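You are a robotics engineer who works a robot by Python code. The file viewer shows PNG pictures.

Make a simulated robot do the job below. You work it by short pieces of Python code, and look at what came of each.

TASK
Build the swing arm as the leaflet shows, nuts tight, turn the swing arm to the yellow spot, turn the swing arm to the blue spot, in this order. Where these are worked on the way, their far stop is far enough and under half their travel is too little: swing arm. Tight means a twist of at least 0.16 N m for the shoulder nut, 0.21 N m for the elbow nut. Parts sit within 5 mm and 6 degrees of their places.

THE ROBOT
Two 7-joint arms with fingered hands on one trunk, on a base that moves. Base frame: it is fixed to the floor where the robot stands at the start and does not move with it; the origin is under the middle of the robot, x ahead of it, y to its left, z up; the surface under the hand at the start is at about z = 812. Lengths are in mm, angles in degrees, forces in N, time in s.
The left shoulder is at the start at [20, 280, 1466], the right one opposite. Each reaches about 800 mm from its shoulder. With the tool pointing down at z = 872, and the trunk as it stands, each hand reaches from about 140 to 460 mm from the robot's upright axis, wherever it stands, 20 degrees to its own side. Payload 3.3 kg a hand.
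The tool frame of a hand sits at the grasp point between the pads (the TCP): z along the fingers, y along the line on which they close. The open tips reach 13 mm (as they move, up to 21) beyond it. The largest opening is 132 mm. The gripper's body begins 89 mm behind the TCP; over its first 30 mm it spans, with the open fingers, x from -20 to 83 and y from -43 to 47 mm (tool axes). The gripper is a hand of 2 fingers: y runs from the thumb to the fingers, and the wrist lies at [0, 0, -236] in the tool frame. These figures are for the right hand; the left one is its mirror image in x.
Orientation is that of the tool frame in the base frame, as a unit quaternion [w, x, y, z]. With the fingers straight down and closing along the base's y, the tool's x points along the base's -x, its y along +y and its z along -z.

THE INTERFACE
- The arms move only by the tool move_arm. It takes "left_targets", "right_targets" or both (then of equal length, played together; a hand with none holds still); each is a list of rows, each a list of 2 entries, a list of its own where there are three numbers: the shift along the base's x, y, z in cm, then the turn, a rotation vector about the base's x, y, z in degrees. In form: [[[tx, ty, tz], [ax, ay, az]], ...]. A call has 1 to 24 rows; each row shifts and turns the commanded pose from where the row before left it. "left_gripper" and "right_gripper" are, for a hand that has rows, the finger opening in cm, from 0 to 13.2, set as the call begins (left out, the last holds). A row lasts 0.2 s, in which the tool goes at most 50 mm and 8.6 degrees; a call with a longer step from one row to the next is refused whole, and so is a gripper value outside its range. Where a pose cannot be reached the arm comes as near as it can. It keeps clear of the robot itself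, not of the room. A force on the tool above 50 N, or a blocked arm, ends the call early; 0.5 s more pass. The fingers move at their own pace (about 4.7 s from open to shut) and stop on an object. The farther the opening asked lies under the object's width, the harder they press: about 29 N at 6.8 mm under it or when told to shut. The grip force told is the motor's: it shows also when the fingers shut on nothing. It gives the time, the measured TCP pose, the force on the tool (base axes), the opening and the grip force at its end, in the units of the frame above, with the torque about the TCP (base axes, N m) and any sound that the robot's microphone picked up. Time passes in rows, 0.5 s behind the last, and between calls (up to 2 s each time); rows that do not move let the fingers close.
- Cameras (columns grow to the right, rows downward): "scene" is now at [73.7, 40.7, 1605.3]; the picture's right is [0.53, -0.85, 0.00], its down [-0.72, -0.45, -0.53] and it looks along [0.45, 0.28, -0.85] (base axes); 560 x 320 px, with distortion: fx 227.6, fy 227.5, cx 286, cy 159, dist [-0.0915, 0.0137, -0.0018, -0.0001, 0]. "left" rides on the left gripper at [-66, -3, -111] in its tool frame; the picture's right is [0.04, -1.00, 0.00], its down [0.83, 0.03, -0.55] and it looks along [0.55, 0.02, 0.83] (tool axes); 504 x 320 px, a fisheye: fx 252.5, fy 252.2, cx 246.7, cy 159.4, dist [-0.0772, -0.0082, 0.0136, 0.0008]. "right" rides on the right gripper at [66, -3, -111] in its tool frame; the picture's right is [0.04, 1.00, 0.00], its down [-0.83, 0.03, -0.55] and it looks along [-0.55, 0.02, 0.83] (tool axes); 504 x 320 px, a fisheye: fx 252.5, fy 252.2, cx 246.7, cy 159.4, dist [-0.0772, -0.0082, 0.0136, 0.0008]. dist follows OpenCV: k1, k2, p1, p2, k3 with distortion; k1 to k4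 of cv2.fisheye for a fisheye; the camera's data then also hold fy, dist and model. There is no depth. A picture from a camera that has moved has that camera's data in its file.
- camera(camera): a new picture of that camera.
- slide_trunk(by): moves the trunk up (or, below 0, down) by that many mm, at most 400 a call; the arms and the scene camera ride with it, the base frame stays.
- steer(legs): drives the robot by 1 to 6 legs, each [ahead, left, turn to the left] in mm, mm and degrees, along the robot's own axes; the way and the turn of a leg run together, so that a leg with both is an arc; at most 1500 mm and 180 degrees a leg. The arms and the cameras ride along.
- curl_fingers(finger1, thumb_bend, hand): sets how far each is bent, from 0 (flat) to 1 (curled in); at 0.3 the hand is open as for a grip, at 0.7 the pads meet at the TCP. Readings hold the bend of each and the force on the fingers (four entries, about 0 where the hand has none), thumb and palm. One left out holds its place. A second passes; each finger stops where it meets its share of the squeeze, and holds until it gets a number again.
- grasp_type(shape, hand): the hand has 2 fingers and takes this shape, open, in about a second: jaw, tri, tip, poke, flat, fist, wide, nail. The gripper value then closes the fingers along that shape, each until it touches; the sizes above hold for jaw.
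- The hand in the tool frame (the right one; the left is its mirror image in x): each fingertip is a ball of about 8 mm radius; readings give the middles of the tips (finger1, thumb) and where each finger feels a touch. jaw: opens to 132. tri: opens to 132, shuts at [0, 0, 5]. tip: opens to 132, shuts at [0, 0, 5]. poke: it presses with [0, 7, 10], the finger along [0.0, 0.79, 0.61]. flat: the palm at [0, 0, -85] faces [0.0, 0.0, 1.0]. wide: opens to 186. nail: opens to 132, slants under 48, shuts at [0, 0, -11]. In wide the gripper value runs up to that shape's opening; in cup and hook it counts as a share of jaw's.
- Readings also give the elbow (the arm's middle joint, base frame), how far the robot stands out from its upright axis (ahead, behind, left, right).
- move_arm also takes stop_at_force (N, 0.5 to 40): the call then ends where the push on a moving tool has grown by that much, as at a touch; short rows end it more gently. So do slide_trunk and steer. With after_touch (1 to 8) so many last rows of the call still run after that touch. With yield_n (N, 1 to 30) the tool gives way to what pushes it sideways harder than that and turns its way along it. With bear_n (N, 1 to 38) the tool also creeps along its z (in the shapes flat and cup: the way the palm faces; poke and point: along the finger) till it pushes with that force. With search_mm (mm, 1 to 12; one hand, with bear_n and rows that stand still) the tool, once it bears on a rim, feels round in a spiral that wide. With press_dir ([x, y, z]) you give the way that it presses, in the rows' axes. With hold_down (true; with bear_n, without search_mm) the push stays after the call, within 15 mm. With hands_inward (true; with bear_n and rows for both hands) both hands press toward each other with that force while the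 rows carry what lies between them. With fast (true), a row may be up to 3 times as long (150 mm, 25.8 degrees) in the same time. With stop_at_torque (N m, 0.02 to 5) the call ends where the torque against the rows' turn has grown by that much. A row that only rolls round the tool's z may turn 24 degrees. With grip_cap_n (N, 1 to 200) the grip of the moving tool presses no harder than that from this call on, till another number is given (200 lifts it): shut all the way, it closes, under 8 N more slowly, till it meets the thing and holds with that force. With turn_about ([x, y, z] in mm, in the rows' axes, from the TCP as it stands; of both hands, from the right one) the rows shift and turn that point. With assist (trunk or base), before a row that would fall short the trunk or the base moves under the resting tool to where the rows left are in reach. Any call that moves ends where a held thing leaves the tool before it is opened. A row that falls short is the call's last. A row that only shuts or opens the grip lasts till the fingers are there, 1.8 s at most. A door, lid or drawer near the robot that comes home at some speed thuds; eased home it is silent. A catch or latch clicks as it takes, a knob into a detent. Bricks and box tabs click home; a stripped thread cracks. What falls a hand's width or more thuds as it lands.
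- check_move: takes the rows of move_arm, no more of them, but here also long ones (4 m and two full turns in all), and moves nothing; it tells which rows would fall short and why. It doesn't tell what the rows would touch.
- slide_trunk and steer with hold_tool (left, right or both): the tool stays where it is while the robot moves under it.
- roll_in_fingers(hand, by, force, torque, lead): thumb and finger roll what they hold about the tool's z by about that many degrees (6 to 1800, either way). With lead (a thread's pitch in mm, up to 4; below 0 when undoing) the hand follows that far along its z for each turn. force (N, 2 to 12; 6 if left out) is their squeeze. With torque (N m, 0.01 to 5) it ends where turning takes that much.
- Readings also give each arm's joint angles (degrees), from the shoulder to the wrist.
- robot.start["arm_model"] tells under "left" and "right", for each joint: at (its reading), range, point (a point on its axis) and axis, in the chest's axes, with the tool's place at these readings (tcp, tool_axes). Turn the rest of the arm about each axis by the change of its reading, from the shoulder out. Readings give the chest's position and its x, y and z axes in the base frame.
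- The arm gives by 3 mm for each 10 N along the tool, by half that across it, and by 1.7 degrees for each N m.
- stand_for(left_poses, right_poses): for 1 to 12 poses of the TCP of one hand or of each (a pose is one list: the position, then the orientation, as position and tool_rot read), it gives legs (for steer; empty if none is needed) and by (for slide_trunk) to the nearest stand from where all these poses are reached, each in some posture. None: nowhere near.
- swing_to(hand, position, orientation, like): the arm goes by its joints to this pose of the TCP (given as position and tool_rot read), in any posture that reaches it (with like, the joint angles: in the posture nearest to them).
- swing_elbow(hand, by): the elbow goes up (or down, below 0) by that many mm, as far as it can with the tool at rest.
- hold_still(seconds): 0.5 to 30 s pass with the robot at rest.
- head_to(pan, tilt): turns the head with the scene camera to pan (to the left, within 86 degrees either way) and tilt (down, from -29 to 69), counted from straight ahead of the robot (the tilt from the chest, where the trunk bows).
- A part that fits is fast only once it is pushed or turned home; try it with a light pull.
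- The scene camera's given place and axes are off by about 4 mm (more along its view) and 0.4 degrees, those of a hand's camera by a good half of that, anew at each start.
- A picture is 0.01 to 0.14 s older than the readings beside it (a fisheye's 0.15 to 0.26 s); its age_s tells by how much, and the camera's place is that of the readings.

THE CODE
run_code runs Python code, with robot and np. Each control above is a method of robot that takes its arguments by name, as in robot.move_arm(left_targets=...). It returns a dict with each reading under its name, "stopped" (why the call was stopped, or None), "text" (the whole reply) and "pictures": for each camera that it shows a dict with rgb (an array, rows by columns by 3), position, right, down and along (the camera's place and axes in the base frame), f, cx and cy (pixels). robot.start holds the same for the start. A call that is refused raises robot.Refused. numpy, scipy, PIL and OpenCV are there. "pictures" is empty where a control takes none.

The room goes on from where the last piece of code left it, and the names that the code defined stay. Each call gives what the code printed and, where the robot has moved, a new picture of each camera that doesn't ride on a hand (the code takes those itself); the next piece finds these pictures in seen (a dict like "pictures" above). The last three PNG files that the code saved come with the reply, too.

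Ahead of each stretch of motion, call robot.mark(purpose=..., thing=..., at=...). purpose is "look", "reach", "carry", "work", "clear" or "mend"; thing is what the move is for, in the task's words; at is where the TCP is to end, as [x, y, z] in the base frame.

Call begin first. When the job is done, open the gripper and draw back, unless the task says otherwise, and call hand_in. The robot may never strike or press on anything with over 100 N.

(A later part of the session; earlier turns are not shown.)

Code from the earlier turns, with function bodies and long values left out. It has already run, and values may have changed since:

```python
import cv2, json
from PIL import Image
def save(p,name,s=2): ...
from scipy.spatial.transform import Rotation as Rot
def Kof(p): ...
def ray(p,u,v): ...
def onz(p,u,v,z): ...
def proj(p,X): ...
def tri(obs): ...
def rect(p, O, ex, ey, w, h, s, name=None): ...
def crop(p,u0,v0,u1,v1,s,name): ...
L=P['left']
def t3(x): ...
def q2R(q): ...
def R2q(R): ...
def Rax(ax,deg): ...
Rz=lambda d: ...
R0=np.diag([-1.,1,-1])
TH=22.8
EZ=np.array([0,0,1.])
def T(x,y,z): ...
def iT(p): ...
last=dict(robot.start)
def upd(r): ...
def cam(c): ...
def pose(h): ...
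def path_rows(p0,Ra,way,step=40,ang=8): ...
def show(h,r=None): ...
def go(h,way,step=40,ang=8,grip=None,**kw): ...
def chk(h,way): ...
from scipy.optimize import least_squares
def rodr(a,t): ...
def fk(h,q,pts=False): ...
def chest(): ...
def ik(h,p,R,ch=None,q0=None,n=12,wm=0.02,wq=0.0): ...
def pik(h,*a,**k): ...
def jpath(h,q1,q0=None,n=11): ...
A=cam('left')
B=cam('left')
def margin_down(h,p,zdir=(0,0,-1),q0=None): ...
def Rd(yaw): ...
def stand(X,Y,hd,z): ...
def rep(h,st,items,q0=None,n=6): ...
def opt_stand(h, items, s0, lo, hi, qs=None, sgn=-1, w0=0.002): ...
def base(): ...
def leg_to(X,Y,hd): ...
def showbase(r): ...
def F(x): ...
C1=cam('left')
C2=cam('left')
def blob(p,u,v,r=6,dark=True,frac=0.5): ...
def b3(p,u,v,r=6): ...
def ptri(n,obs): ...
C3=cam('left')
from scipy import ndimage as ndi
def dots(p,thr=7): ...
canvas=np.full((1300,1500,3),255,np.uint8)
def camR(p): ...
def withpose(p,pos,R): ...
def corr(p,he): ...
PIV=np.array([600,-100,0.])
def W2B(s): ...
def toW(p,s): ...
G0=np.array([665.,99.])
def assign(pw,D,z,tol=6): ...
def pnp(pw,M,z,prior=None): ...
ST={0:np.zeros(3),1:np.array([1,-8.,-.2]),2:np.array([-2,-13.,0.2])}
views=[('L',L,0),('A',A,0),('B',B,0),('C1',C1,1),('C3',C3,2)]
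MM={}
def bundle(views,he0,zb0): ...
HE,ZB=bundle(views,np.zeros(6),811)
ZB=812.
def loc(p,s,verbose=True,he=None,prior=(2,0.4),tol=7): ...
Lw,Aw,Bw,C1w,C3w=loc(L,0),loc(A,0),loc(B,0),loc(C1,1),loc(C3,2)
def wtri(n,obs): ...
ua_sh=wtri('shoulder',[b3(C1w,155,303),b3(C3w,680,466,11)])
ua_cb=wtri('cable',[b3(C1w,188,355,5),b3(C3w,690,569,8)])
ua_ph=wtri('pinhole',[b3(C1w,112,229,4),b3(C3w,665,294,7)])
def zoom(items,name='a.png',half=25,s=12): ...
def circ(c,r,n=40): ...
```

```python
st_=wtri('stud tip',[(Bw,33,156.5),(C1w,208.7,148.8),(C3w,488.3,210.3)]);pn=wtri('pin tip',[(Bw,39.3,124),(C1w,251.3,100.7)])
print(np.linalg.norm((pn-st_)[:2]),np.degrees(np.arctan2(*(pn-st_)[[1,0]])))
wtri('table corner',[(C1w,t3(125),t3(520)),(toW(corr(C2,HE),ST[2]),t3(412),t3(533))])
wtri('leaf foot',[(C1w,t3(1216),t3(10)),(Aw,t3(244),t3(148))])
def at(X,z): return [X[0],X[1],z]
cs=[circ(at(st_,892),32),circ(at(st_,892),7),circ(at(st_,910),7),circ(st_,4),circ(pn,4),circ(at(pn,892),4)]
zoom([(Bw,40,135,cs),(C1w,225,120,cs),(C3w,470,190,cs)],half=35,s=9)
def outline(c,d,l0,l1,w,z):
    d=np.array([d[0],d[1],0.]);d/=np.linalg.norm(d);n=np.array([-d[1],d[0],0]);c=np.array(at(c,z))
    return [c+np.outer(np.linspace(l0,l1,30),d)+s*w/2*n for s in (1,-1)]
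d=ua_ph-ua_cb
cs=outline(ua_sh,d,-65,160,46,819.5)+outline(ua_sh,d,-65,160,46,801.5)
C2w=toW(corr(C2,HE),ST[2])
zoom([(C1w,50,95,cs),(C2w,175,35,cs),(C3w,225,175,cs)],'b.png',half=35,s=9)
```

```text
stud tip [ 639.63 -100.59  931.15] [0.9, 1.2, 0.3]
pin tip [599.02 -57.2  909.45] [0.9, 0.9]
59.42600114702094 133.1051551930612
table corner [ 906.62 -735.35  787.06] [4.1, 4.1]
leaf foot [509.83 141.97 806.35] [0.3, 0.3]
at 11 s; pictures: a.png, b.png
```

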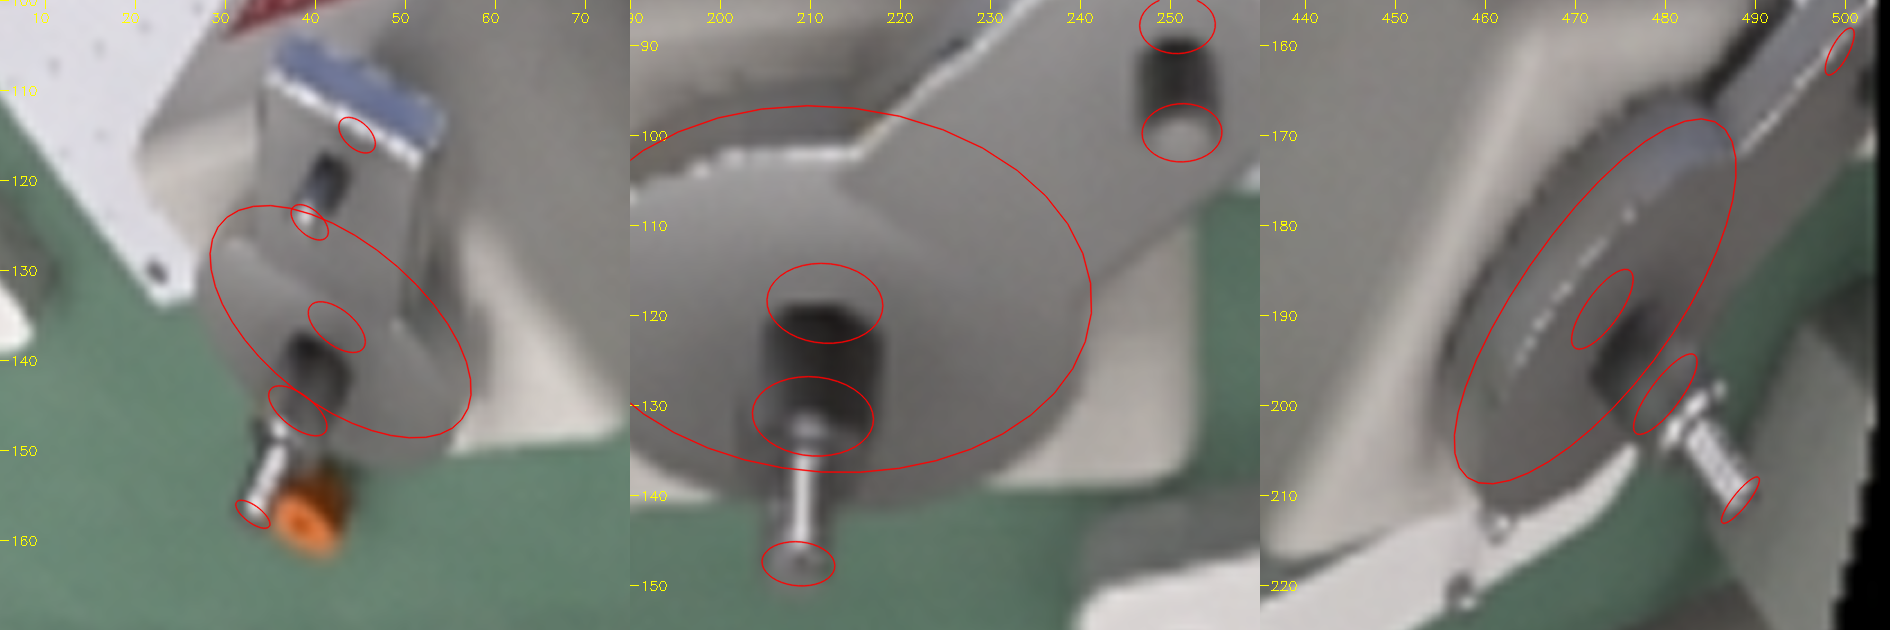

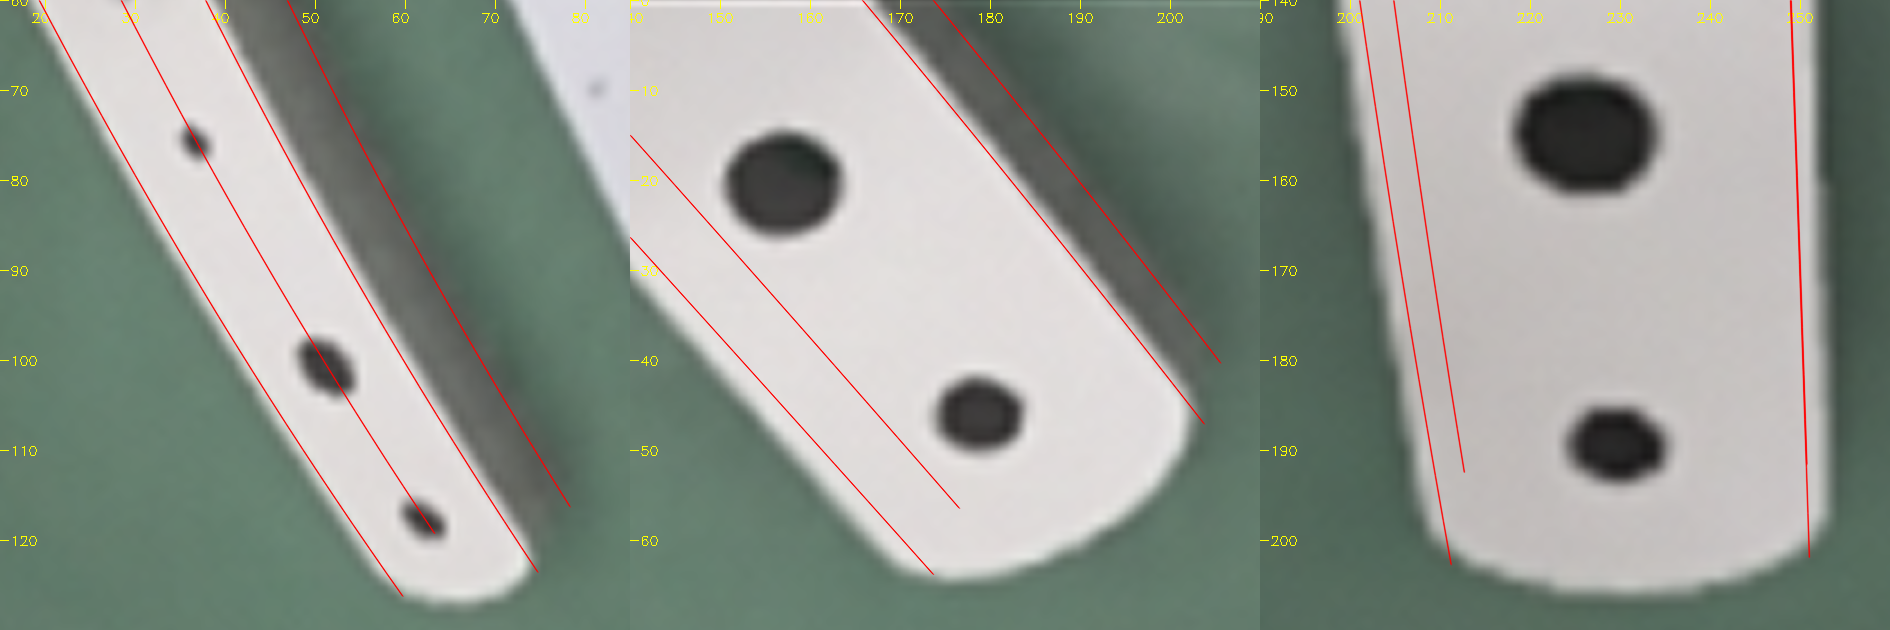

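```python
CUR=2
def cam(c):
    r=upd(robot.camera(camera=c)); p=r['pictures'][c]
    if c!='scene': p['tcp'],p['Rt']=pose(c); p['tips']=np.array(last[c+'_fingertips'])
    p['stand']=CUR
    return p
C3['tcp'],C3['Rt']=pose('left')
pc=corr(C3,HE); TC_R=C3['Rt'].T@camR(pc); TC_p=C3['Rt'].T@(pc['position']-C3['tcp']); print(TC_R,TC_p)
def tool_of(pw):
    R=camR(pw)@TC_R.T; return pw['position']-R@TC_p,R
def Wd(yaw): return Rz(yaw-180)@R0
def b2w(p,R=None):
    Rb,t=W2B(ST[CUR]); return Rb.T@(np.array(p)-t) if R is None else (Rb.T@(np.array(p)-t),Rb.T@R)
def w2b(p,R=None):
    Rb,t=W2B(ST[CUR]); return Rb@np.array(p,float)+t if R is None else (Rb@np.array(p,float)+t,Rb@R)
def desc(p,R): return 'W %s yaw %.2f tiltxy %s'%(p,np.degrees(np.arctan2(R[1,0],R[0,0])),np.degrees(np.arcsin(R[:2,2])))
def show(h,r=None):
    r=r or last; Rb,_=W2B(ST[CUR])
    print(h,'t',r.get('time'),'stop:',r.get('stopped'),'|',desc(*b2w(r[h+'_position'],q2R(r[h+'_tool_rot']))),'F',Rb.T@r[h+'_contact_force'],'M',Rb.T@r[h+'_wrist_torque'],'w',r[h+'_width'],'gf',r[h+'_finger_force'],'J',r[h+'_joint angles'],'tips',r[h+'_fingertips'])
    known=set(robot.start.keys())
    ex=[l for l in r.get('text','').split('\n') if l.split(':')[0] not in known]
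    if ex: print('   +',ex)
def goW(h,way,**k): return go(h,[w2b(p,R) for p,R in way],**k)
def chkW(h,way): return chk(h,[w2b(p,R) for p,R in way])
def mark(pu,th,p): robot.mark(purpose=pu,thing=th,at=F(w2b(p)))
print(desc(*tool_of(C3w)));show('left')
d=(ua_ph-ua_cb);d[2]=0;d/=np.linalg.norm(d);yaw=np.degrees(np.arctan2(-d[1],-d[0]));print(yaw)
g=ua_sh+d*50; g[2]=811.5+13
chkW('left',[(g,Wd(yaw))])
```

```text
[[ 0.04  0.83  0.56]
 [-1.    0.03  0.02]
 [-0.   -0.56  0.83]] [ -69.     -3.96 -110.86]
W [ 560.5  -376.7   917.58] yaw -0.25 tiltxy [0.46 0.22]
left t 11.2 stop: None | W [ 560.58 -376.7   916.4 ] yaw -0.22 tiltxy [0.29 0.29] F [ 0.17 -0.62  0.3 ] M [ 0.02  0.04 -0.02] w 78.4 gf 0.0 J [40.1, 22.0, -44.3, 53.8, -72.2, -47.1, 52.9] tips [[-0.8, 45.9, 6.1], [-0.3, -47.2, 5.0]]
   + ['taken']
-0.27011229907842316
left hand would fall short: row 1 (row 1: the arm is stretched; short by 9.0 mm and 0.0 degrees; the last pose is in reach with the trunk moved by -100.0 mm; with assist the robot looks for a place from which the rows are in reach)
left fingertips at the last pose, as now bent (base frame): [[703.0, -190.0, 819.0], [667.0, -104.0, 819.0]]
at 11 s; pictures: scene
```

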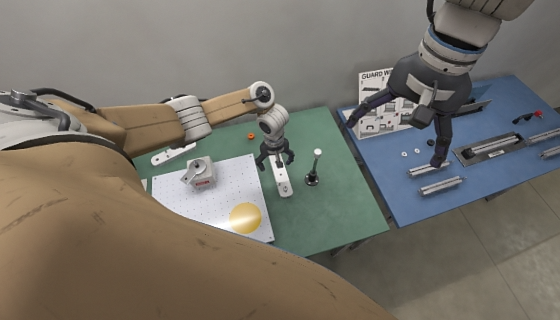

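```python
g[2]=811.5+5.5
mark('reach','upper arm',g)
r=upd(robot.slide_trunk(by=-55));show('left',r)
C4=cam('left');C4w=loc(C4,2);print(desc(*tool_of(C4w)))
def tc(p):
    pc=corr(p,HE); return p['Rt'].T@(pc['position']-p['tcp']),np.degrees(Rot.from_matrix(p['Rt'].T@camR(pc)@TC_R.T).as_rotvec())
print(tc(C4))
def refind(p,X,r): u,v=proj(p,X)[0]; return (p,)+blob(p,u,v,r)
for X,r_ in ((ua_sh,14),(ua_cb,10),(ua_ph,10)): print(X,onz(*refind(C4w,X,r_),819.5))
save(C4,'a.png',3)
chkW('left',[(g+[0,0,22],Wd(yaw)),(g,Wd(yaw))])
```

```text
left t 12.4 stop: None | W [ 558.81 -378.55  861.6 ] yaw -0.33 tiltxy [0.27 0.18] F [-0.35  0.7   0.  ] M [ 0.01 -0.03  0.01] w 78.1 gf 0.0 J [39.1, 21.1, -41.2, 53.7, -72.3, -49.4, 51.1] tips [[-0.8, 45.9, 6.1], [-0.3, -47.2, 5.0]]
dots 50 rms 0.09 dpos [-0.53 -0.2  -1.03] drotW [-0.13 -0.02  0.25] sd [0.11 0.2  0.17 0.05 0.04 0.03]
W [ 559.72 -378.84  861.78] yaw -0.10 tiltxy [0.37 0.06]
(array([ -67.76,   -3.83, -111.93]), array([0.01, 0.08, 0.02]))
[ 626.49 -397.29  819.41] [ 626.42 -397.13  819.5 ]
[ 671.29 -397.43  819.74] [ 671.85 -397.45  819.5 ]
[ 566.39 -396.94  819.48] [ 566.34 -396.84  819.5 ]
every row is in reach
left fingertips at the last pose, as now bent (base frame): [[704.0, -188.0, 811.0], [668.0, -102.0, 812.0]]
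at 12 s; pictures: scene, a.png
```

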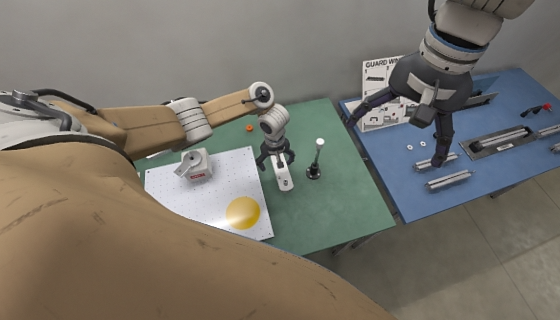

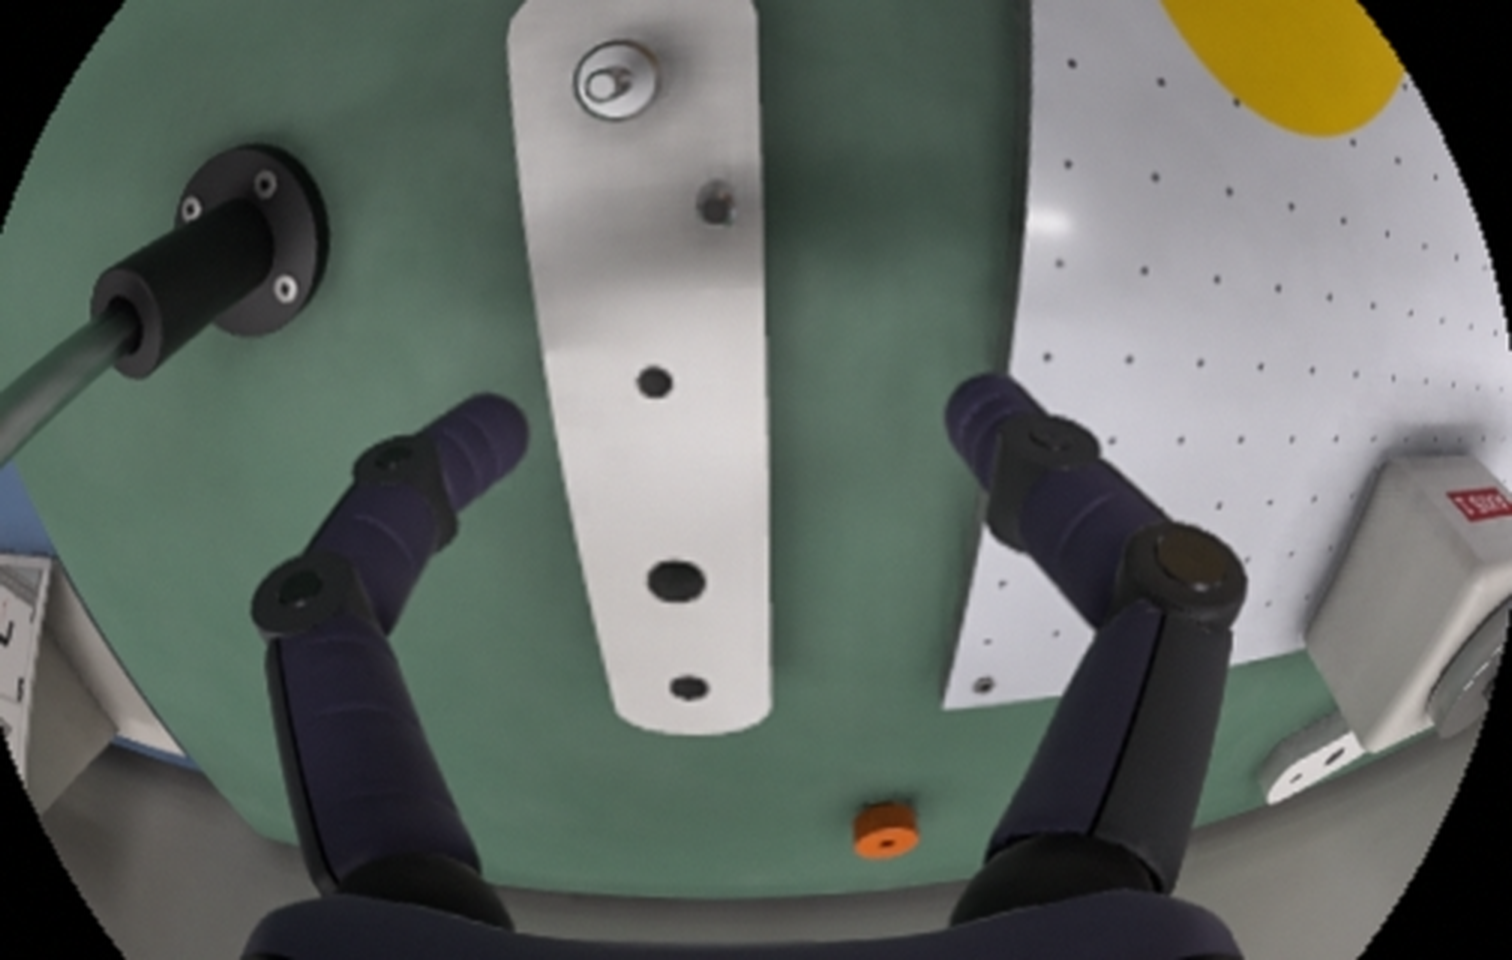

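```python
TC_p=np.array([-66,-3,-111.])+TC_R@HE[:3];print(TC_p)
def toolcam(p): return withpose(p,TC_p,TC_R)
def ball(p,c,r=8,n=30):
    d=np.array(c)-p['position'];d/=np.linalg.norm(d);a=np.cross(d,[0.3,0.5,0.1]);a/=np.linalg.norm(a);b=np.cross(d,a);t=np.linspace(0,2*np.pi,n)
    return np.array(c)+r*(np.outer(np.cos(t),a)+np.outer(np.sin(t),b))
r=goW('left',[(g+[0,0,20],Wd(yaw)),(g,Wd(yaw))],step=12,stop_at_force=5,grip=6.6)
C5=cam('left');C5w=loc(C5,2);print(desc(*tool_of(C5w)))
pt=toolcam(C5);cs=[ball(pt,c) for c in C5['tips']]
pt4=toolcam(C4);cs4=[ball(pt4,c) for c in C4['tips']]
zoom([(pt,180,140,cs),(pt,320,140,cs),(pt4,170,140,cs4),(pt4,325,140,cs4)],'b.png',half=25,s=8)
save(C5,'a.png',3)
```

```text
[ -67.6    -3.55 -111.92]
left t 15.7 stop: None | W [ 576.61 -396.94  816.4 ] yaw -0.45 tiltxy [0. 0.] F [ 0.33 -0.25  0.  ] M [ 0.   -0.02 -0.01] w 65.8 gf 0.0 J [45.4, 12.0, -45.7, 24.4, -52.5, -39.9, 28.1] tips [[-0.8, 40.8, 5.7], [-0.1, -42.1, 5.5]]
   + ["left joints allow a turn about the tool's z of: [210.0, -290.0]"]
dots 35 rms 0.05 dpos [-0.95 -0.85 -1.35] drotW [-0.08  0.09  0.25] sd [0.13 0.16 0.15 0.05 0.05 0.04]
W [ 575.99 -397.41  815.24] yaw -0.21 tiltxy [-0.02 -0.07]
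at 16 s; pictures: scene, b.png, a.png
```

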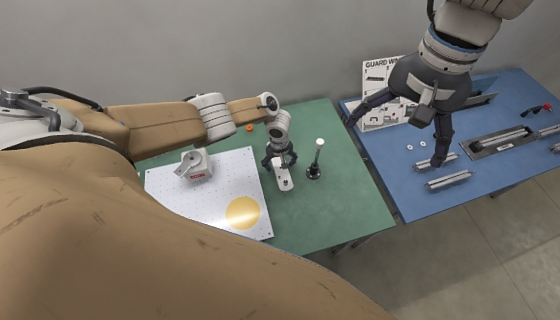

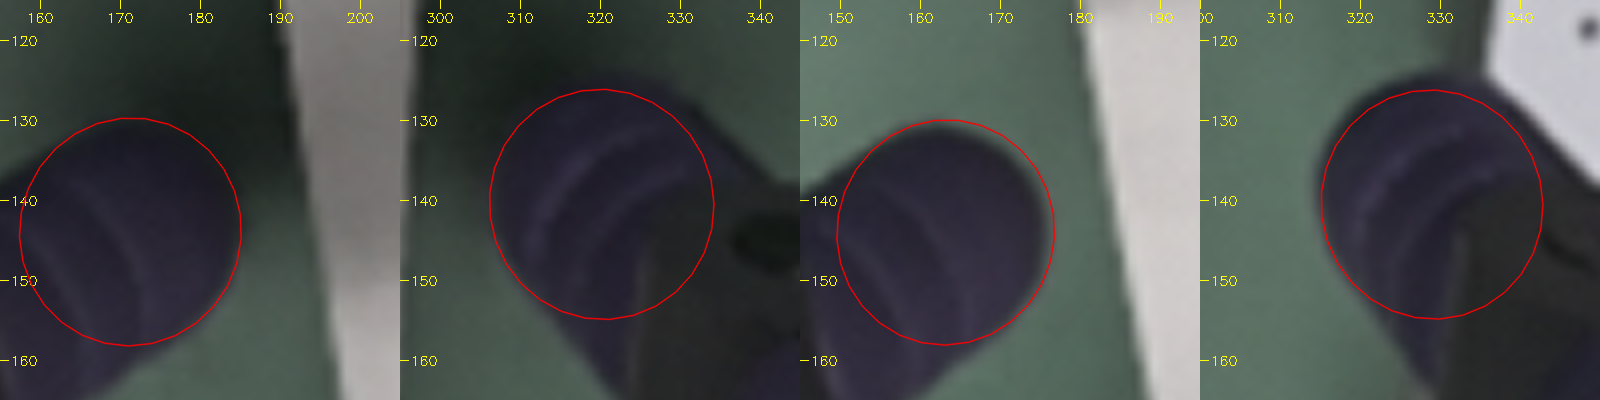

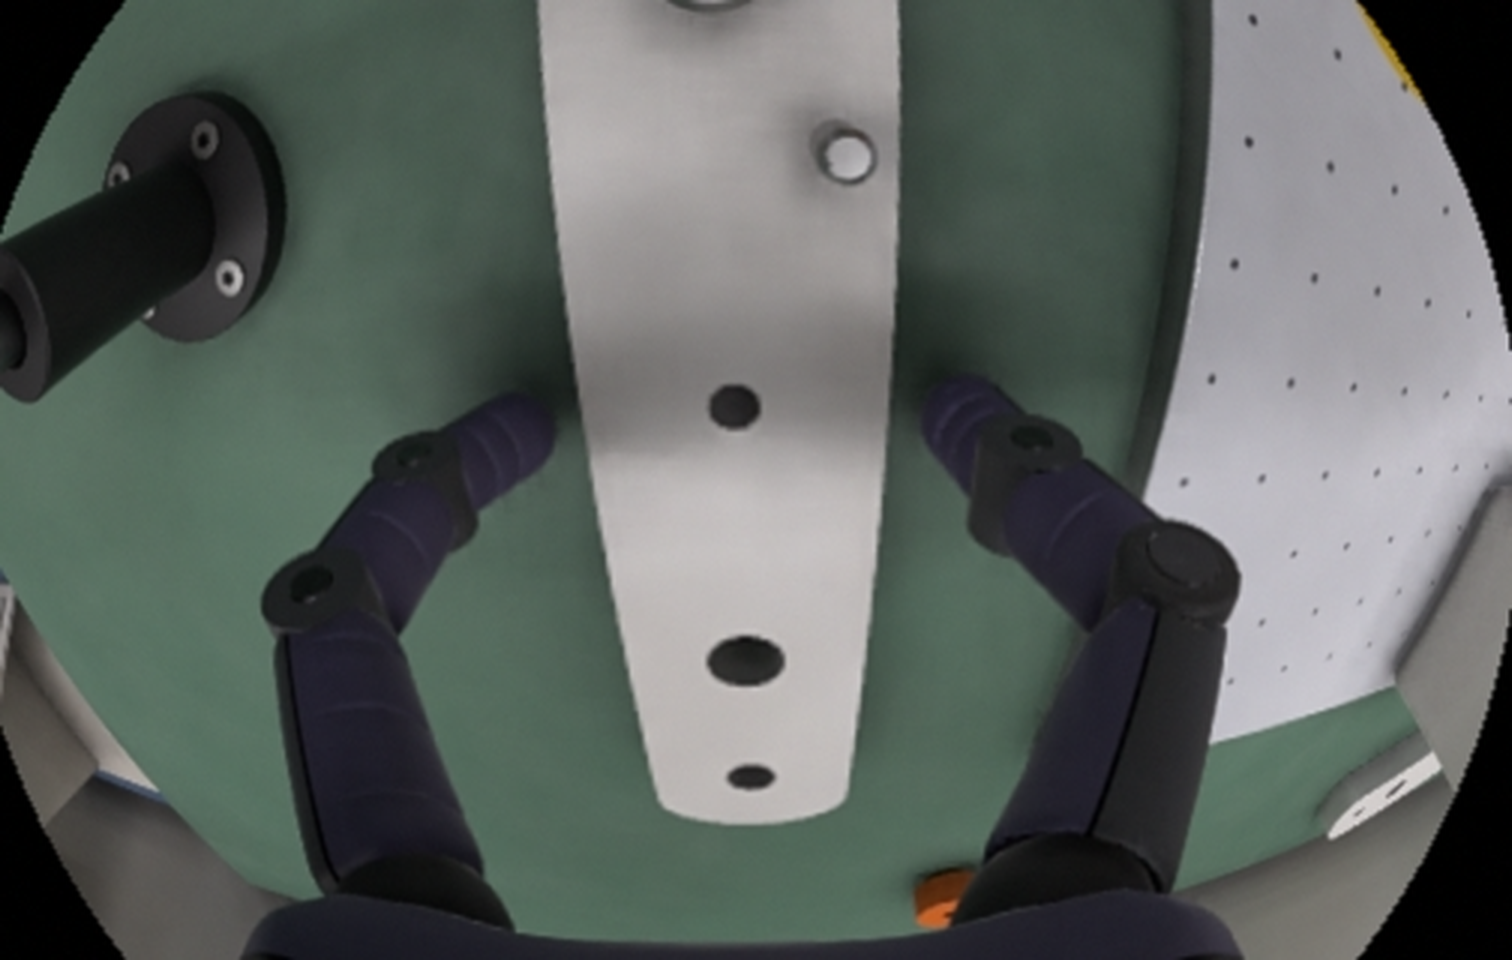

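```python
Z0=[[0,0,0],[0,0,0]]
def grip(h,w,n=1,**k):
    r=upd(robot.move_arm(**{h+'_targets':[Z0]*n,h+'_gripper':w},**k)); show(h,r); return r
# link geometry from the pictures taken on the way in
ua_sh=wtri('sh',[refind(C3w,ua_sh,11),refind(C4w,ua_sh,14),refind(C5w,ua_sh,17),refind(C1w,ua_sh,6)])
ua_ph=wtri('ph',[refind(C3w,ua_ph,7),refind(C4w,ua_ph,10),refind(C5w,ua_ph,12),refind(C1w,ua_ph,4)])
ua_cb=wtri('cb',[refind(C3w,ua_cb,8),refind(C4w,ua_cb,10),refind(C5w,ua_cb,11),refind(C1w,ua_cb,5)])
ua_pin=wtri('pin top',[(C5w,t3(848),t3(157)),(C4w,t3(716),t3(208)),(C1w,t3(86),t3(177))])
ua_el=wtri('elbow tip',[(C3w,t3(633),t3(67)),(C4w,t3(601),t3(85)),(C1w,t3(33),t3(164))])
r=grip('left',4.0,2)
mark('carry','upper arm',[605.8,-64.5,914])
r=goW('left',[(g+[0,0,25],Wd(yaw)),(g+[5,45,90],Wd(-8))],step=20)
C6=cam('left');C6w=loc(C6,2);print(desc(*tool_of(C6w)));save(C6,'a.png',3)
```

```text
sh [ 626.41 -397.15  819.51] [0.1, 0.0, 0.1, 0.0]
ph [ 566.32 -396.84  819.53] [0.1, 0.0, 0.1, 0.2]
cb [ 671.24 -397.35  819.9 ] [0.1, 0.1, 0.1, 0.1]
pin top [ 524.33 -380.33  830.62] [0.4, 0.7, 1.0]
elbow tip [ 496.75 -397.61  845.38] [0.7, 0.6, 1.2]
left t 17.0 stop: None | W [ 575.9  -397.07  816.6 ] yaw -0.33 tiltxy [0. 0.] F [-0.01  0.22  0.  ] M [-0.03  0.02 -0.03] w 45.3 gf 22.2 J [45.4, 12.0, -45.6, 24.2, -52.4, -39.8, 28.0] tips [[-0.1, 30.2, 5.3], [-0.1, -30.0, 3.5]]
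   + ['left_mean force: [0.16, -0.13, -0.1]', 'left_touch: [[0.7, 25.0, 4.5], [0.1, -25.2, 4.0]]', 'right_mean force: [0.02, 0.03, -0.08]', "left joints allow a turn about the tool's z of: [210.0, -290.0]"]
left t 19.3 stop: None | W [ 581.33 -349.57  908.7 ] yaw -7.89 tiltxy [-0.23 -0.41] F [ 0.18 -0.08 -2.5 ] M [-0.01  0.    0.  ] w 45.3 gf 21.6 J [44.5, 31.6, -49.8, 66.6, -83.1, -38.4, 58.9] tips [[-0.1, 30.2, 5.3], [-0.1, -30.0, 3.5]]
   + ['left_touch: [[0.3, 24.9, 5.6], [0.8, -25.6, 3.8]]', "left joints allow a turn about the tool's z of: [270.0, -110.0]"]
dots 53 rms 0.07 dpos [-1.82  2.03  0.53] drotW [-0.04 -0.14  0.22] sd [0.15 0.27 0.2  0.06 0.05 0.03]
W [ 580.56 -348.69  907.81] yaw -7.77 tiltxy [-0.19 -0.43]
at 19 s; pictures: scene, a.png
```

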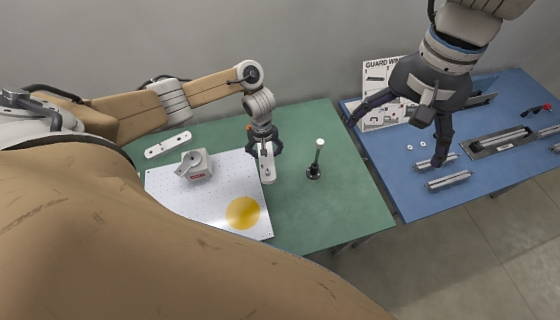

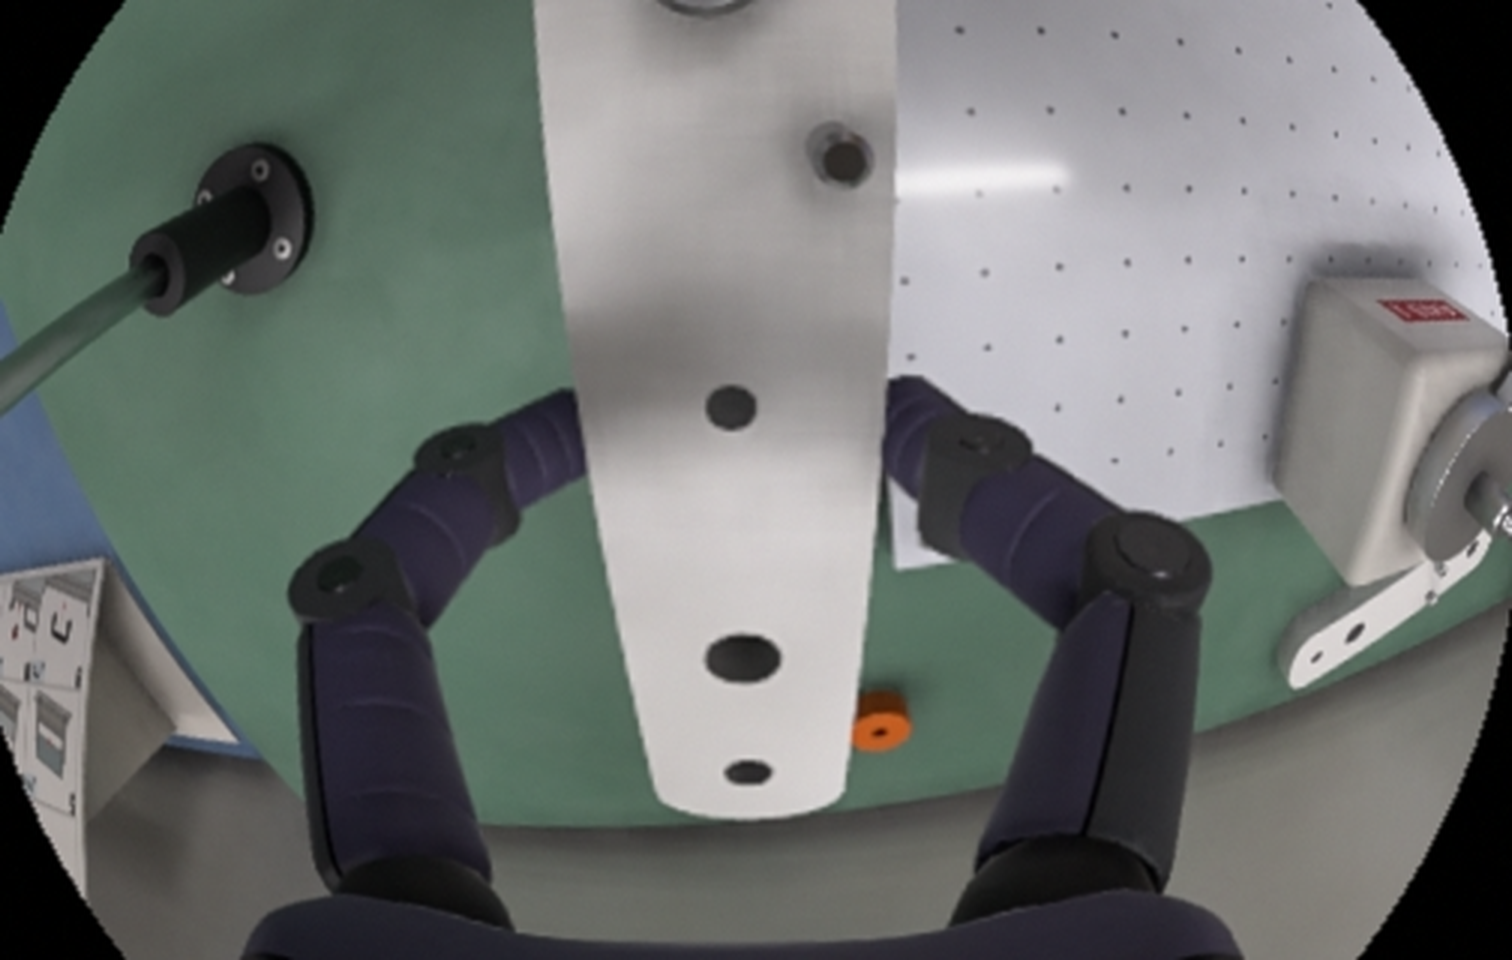

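```python
w=[([586,-270,950],Wd(-23)),([596,-141,962],Wd(-46.9))]
r=chkW('left',w)
if 'every row' in r['text']:
    r=goW('left',w,step=28,ang=5)
    C7=cam('left');C7w=loc(C7,2);print(desc(*tool_of(C7w)));save(C7,'a.png',3)
```

```text
every row is in reach
left fingertips at the last pose, as now bent (base frame): [[593.0, 68.0, 955.0], [617.0, 123.0, 956.0]]
left t 20.7 stop: stopped in row 6 (left hand): the held thing left the tool; the commanded pose is now the measured one | W [ 588.22 -244.83  951.1 ] yaw -28.11 tiltxy [0.2  0.16] F [ 0.67  0.04 -0.3 ] M [ 0.03 -0.03 -0.03] w 37.6 gf 0.1 J [52.0, 57.3, -71.9, 98.1, -77.7, -21.9, 55.2] tips [[0.2, 27.0, 5.3], [0.2, -27.9, 5.4]]
   + ["left joints allow a turn about the tool's z of: [230.0, -120.0]", 'heard: thud', 'stopped in row 6 (left hand): the held thing left the tool; the commanded pose is now the measured one']
dots 53 rms 0.09 dpos [-3.24 -1.03 -1.79] drotW [-0.08 -0.15  0.59] sd [0.24 0.37 0.17 0.09 0.05 0.03]
W [ 585.97 -247.29  950.17] yaw -27.71 tiltxy [0.45 0.01]
at 21 s; pictures: scene, a.png
```

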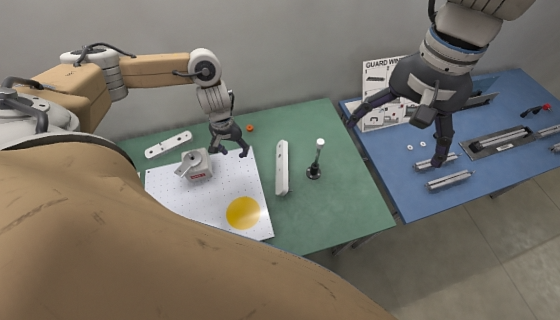

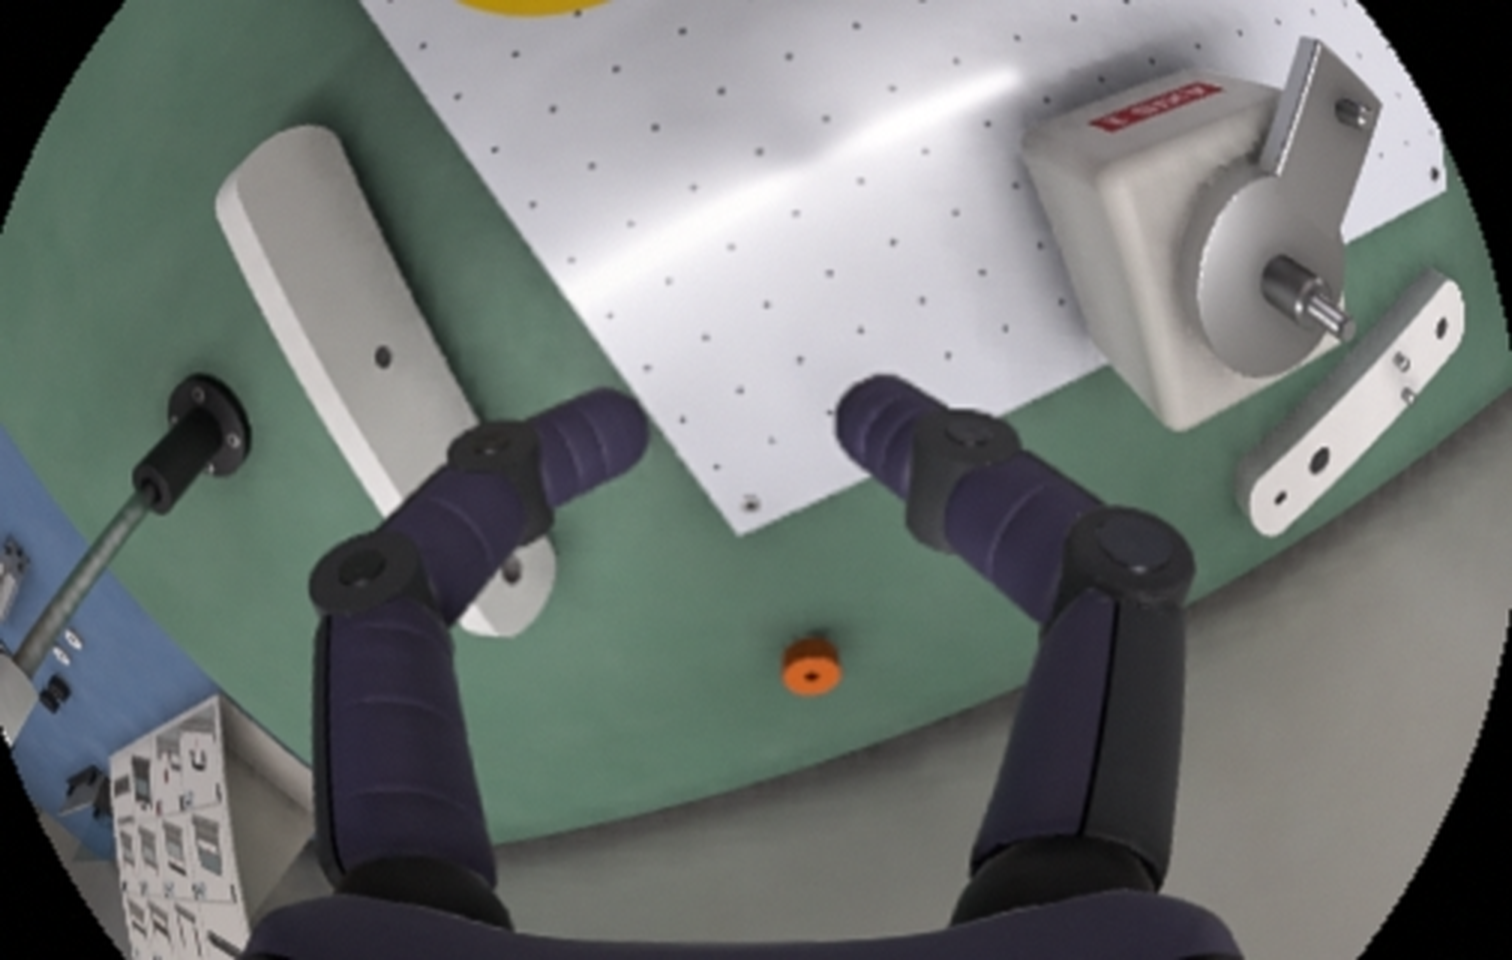

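```python
R3=cam('right');S3=cam('scene');C7=cam('left');C7w=loc(C7,2)
crop(R3,280,20,420,140,8,'a.png');crop(S3,235,120,340,215,9,'b.png');crop(C7,30,20,220,230,5,'c.png')
print(last['text'])
```

```text
dots 56 rms 0.09 dpos [-3.29 -1.03 -1.8 ] drotW [-0.08 -0.17  0.59] sd [0.23 0.36 0.16 0.08 0.04 0.03]
taken
at 21 s; pictures: a.png, b.png, c.png
```

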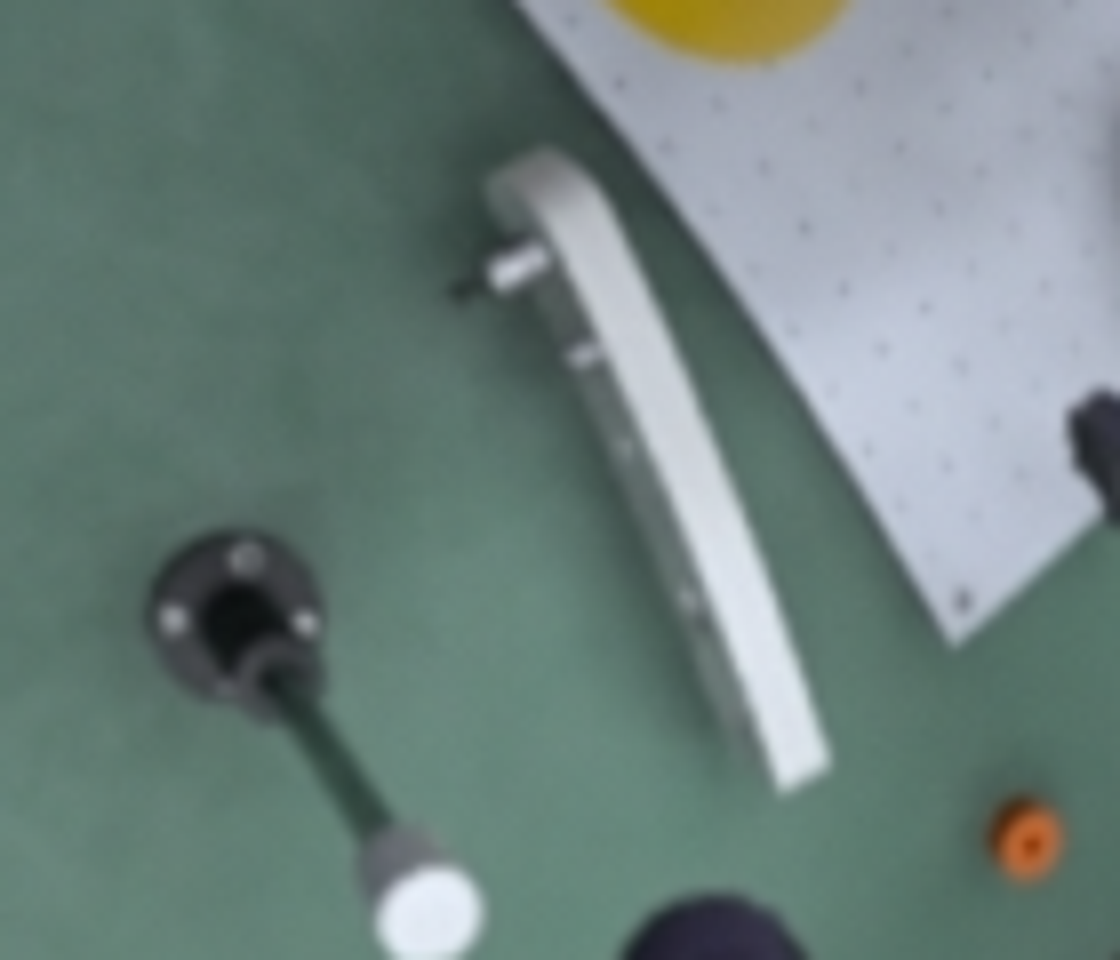

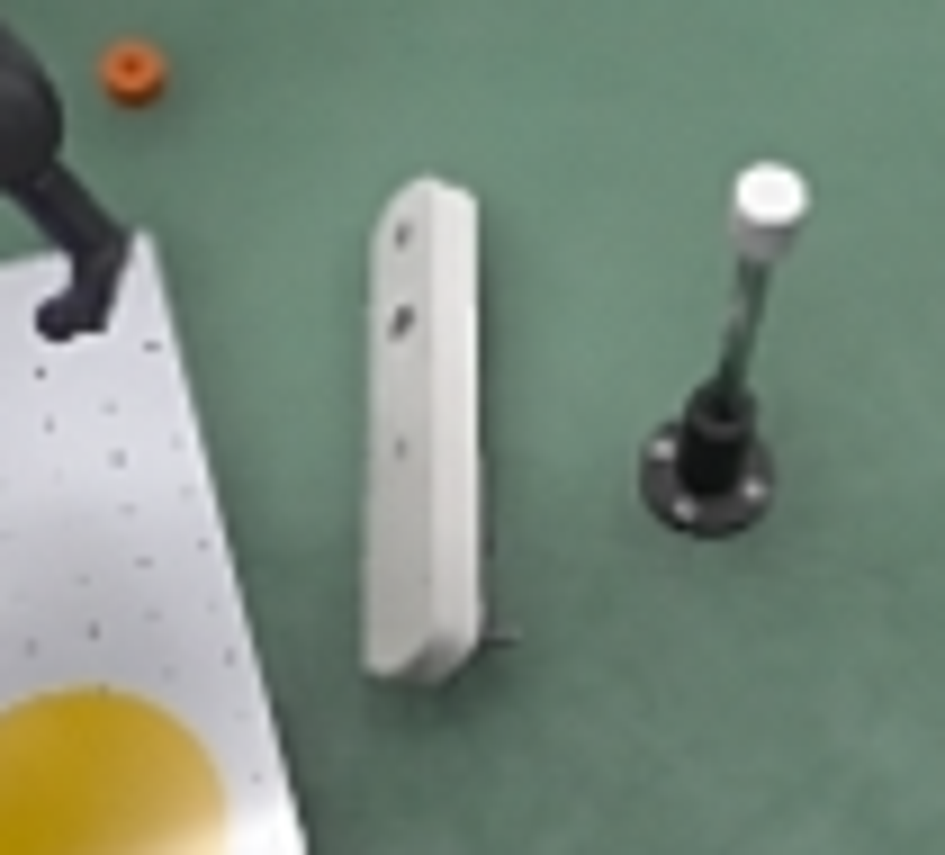

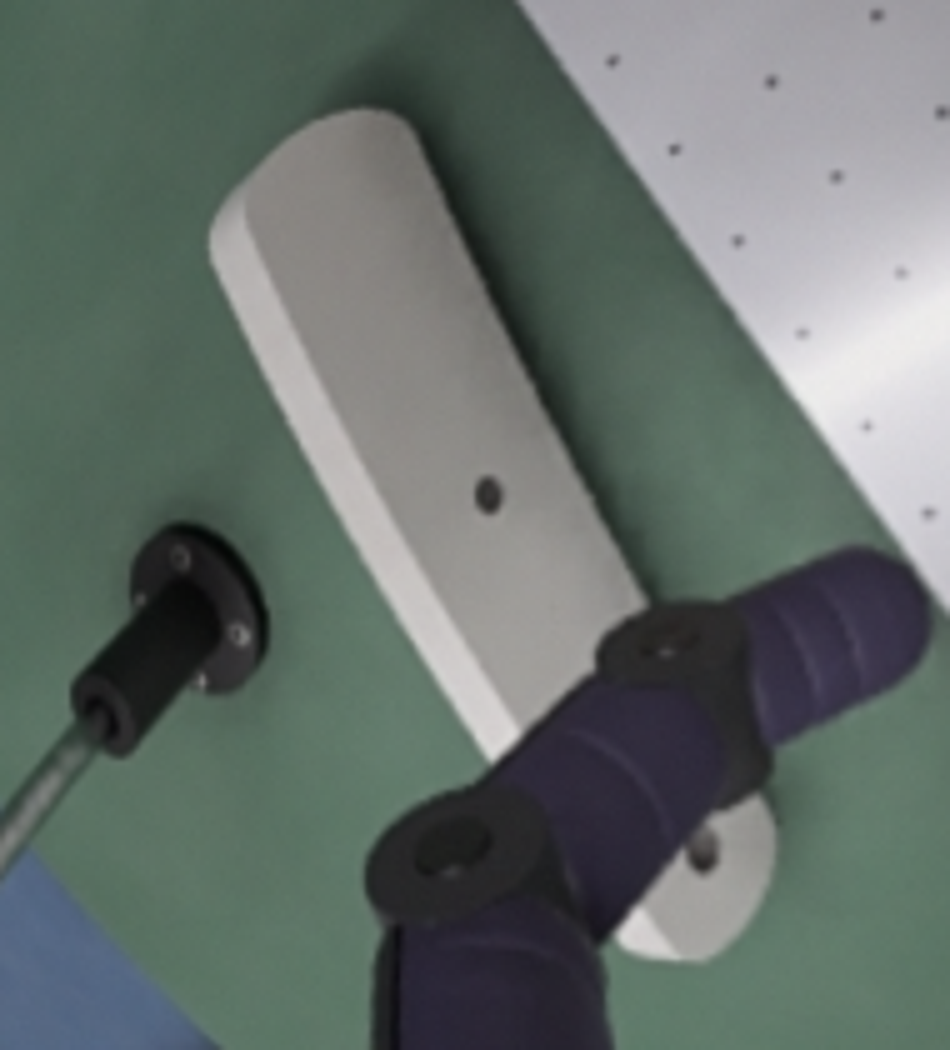

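```python
for z in (820,826,832):
    a=onz(*b3(C7w,383,357,6),z);b=onz(C7w,t3(511),t3(571),z);print(z,a,b,np.linalg.norm(a-b),np.degrees(np.arctan2(*(b-a)[[1,0]])))
a=onz(*b3(C7w,383,357,6),826);b=onz(C7w,t3(511),t3(571),826);d=(b-a)/np.linalg.norm(b-a);n=np.array([-d[1],d[0],0])
cs=[a+np.outer(np.linspace(-95,120,30),d)+o for o in (EZ*25,-EZ*25,EZ*25-n*18)]
zoom([(C7w,115,95,cs)],'a.png',half=65,s=8)
st_=wtri('stud tip',[(Bw,33,156.5),(C1w,208.7,148.8),(C3w,488.3,210.3),(C7w,t3(1346),t3(328))])
cs=[circ([640,-101,899],32),circ([640,-101,899],7),circ([640,-101,915],7),circ([640,-101,932.5],3),circ([640,-101,931],4),circ([599,-57.2,909.5],3),circ([599,-57.2,899],4)]
zoom([(C7w,430,95,cs),(C7w,440,35,cs),(C1w,225,120,cs)],'b.png',half=35,s=9)
```

```text
820 [ 552.34 -383.77  820.  ] [ 662.17 -405.09  820.  ] 111.8798074051918 -10.986232665111446
826 [ 551.71 -379.52  826.  ] [ 658.81 -400.32  826.  ] 109.10166520720857 -10.986232665111425
832 [ 551.07 -375.28  832.  ] [ 655.45 -395.54  832.  ] 106.32352300922534 -10.98623266511143
stud tip [ 639.76 -100.49  931.3 ] [1.1, 1.0, 0.5, 0.6]
at 21 s; pictures: a.png, b.png
```

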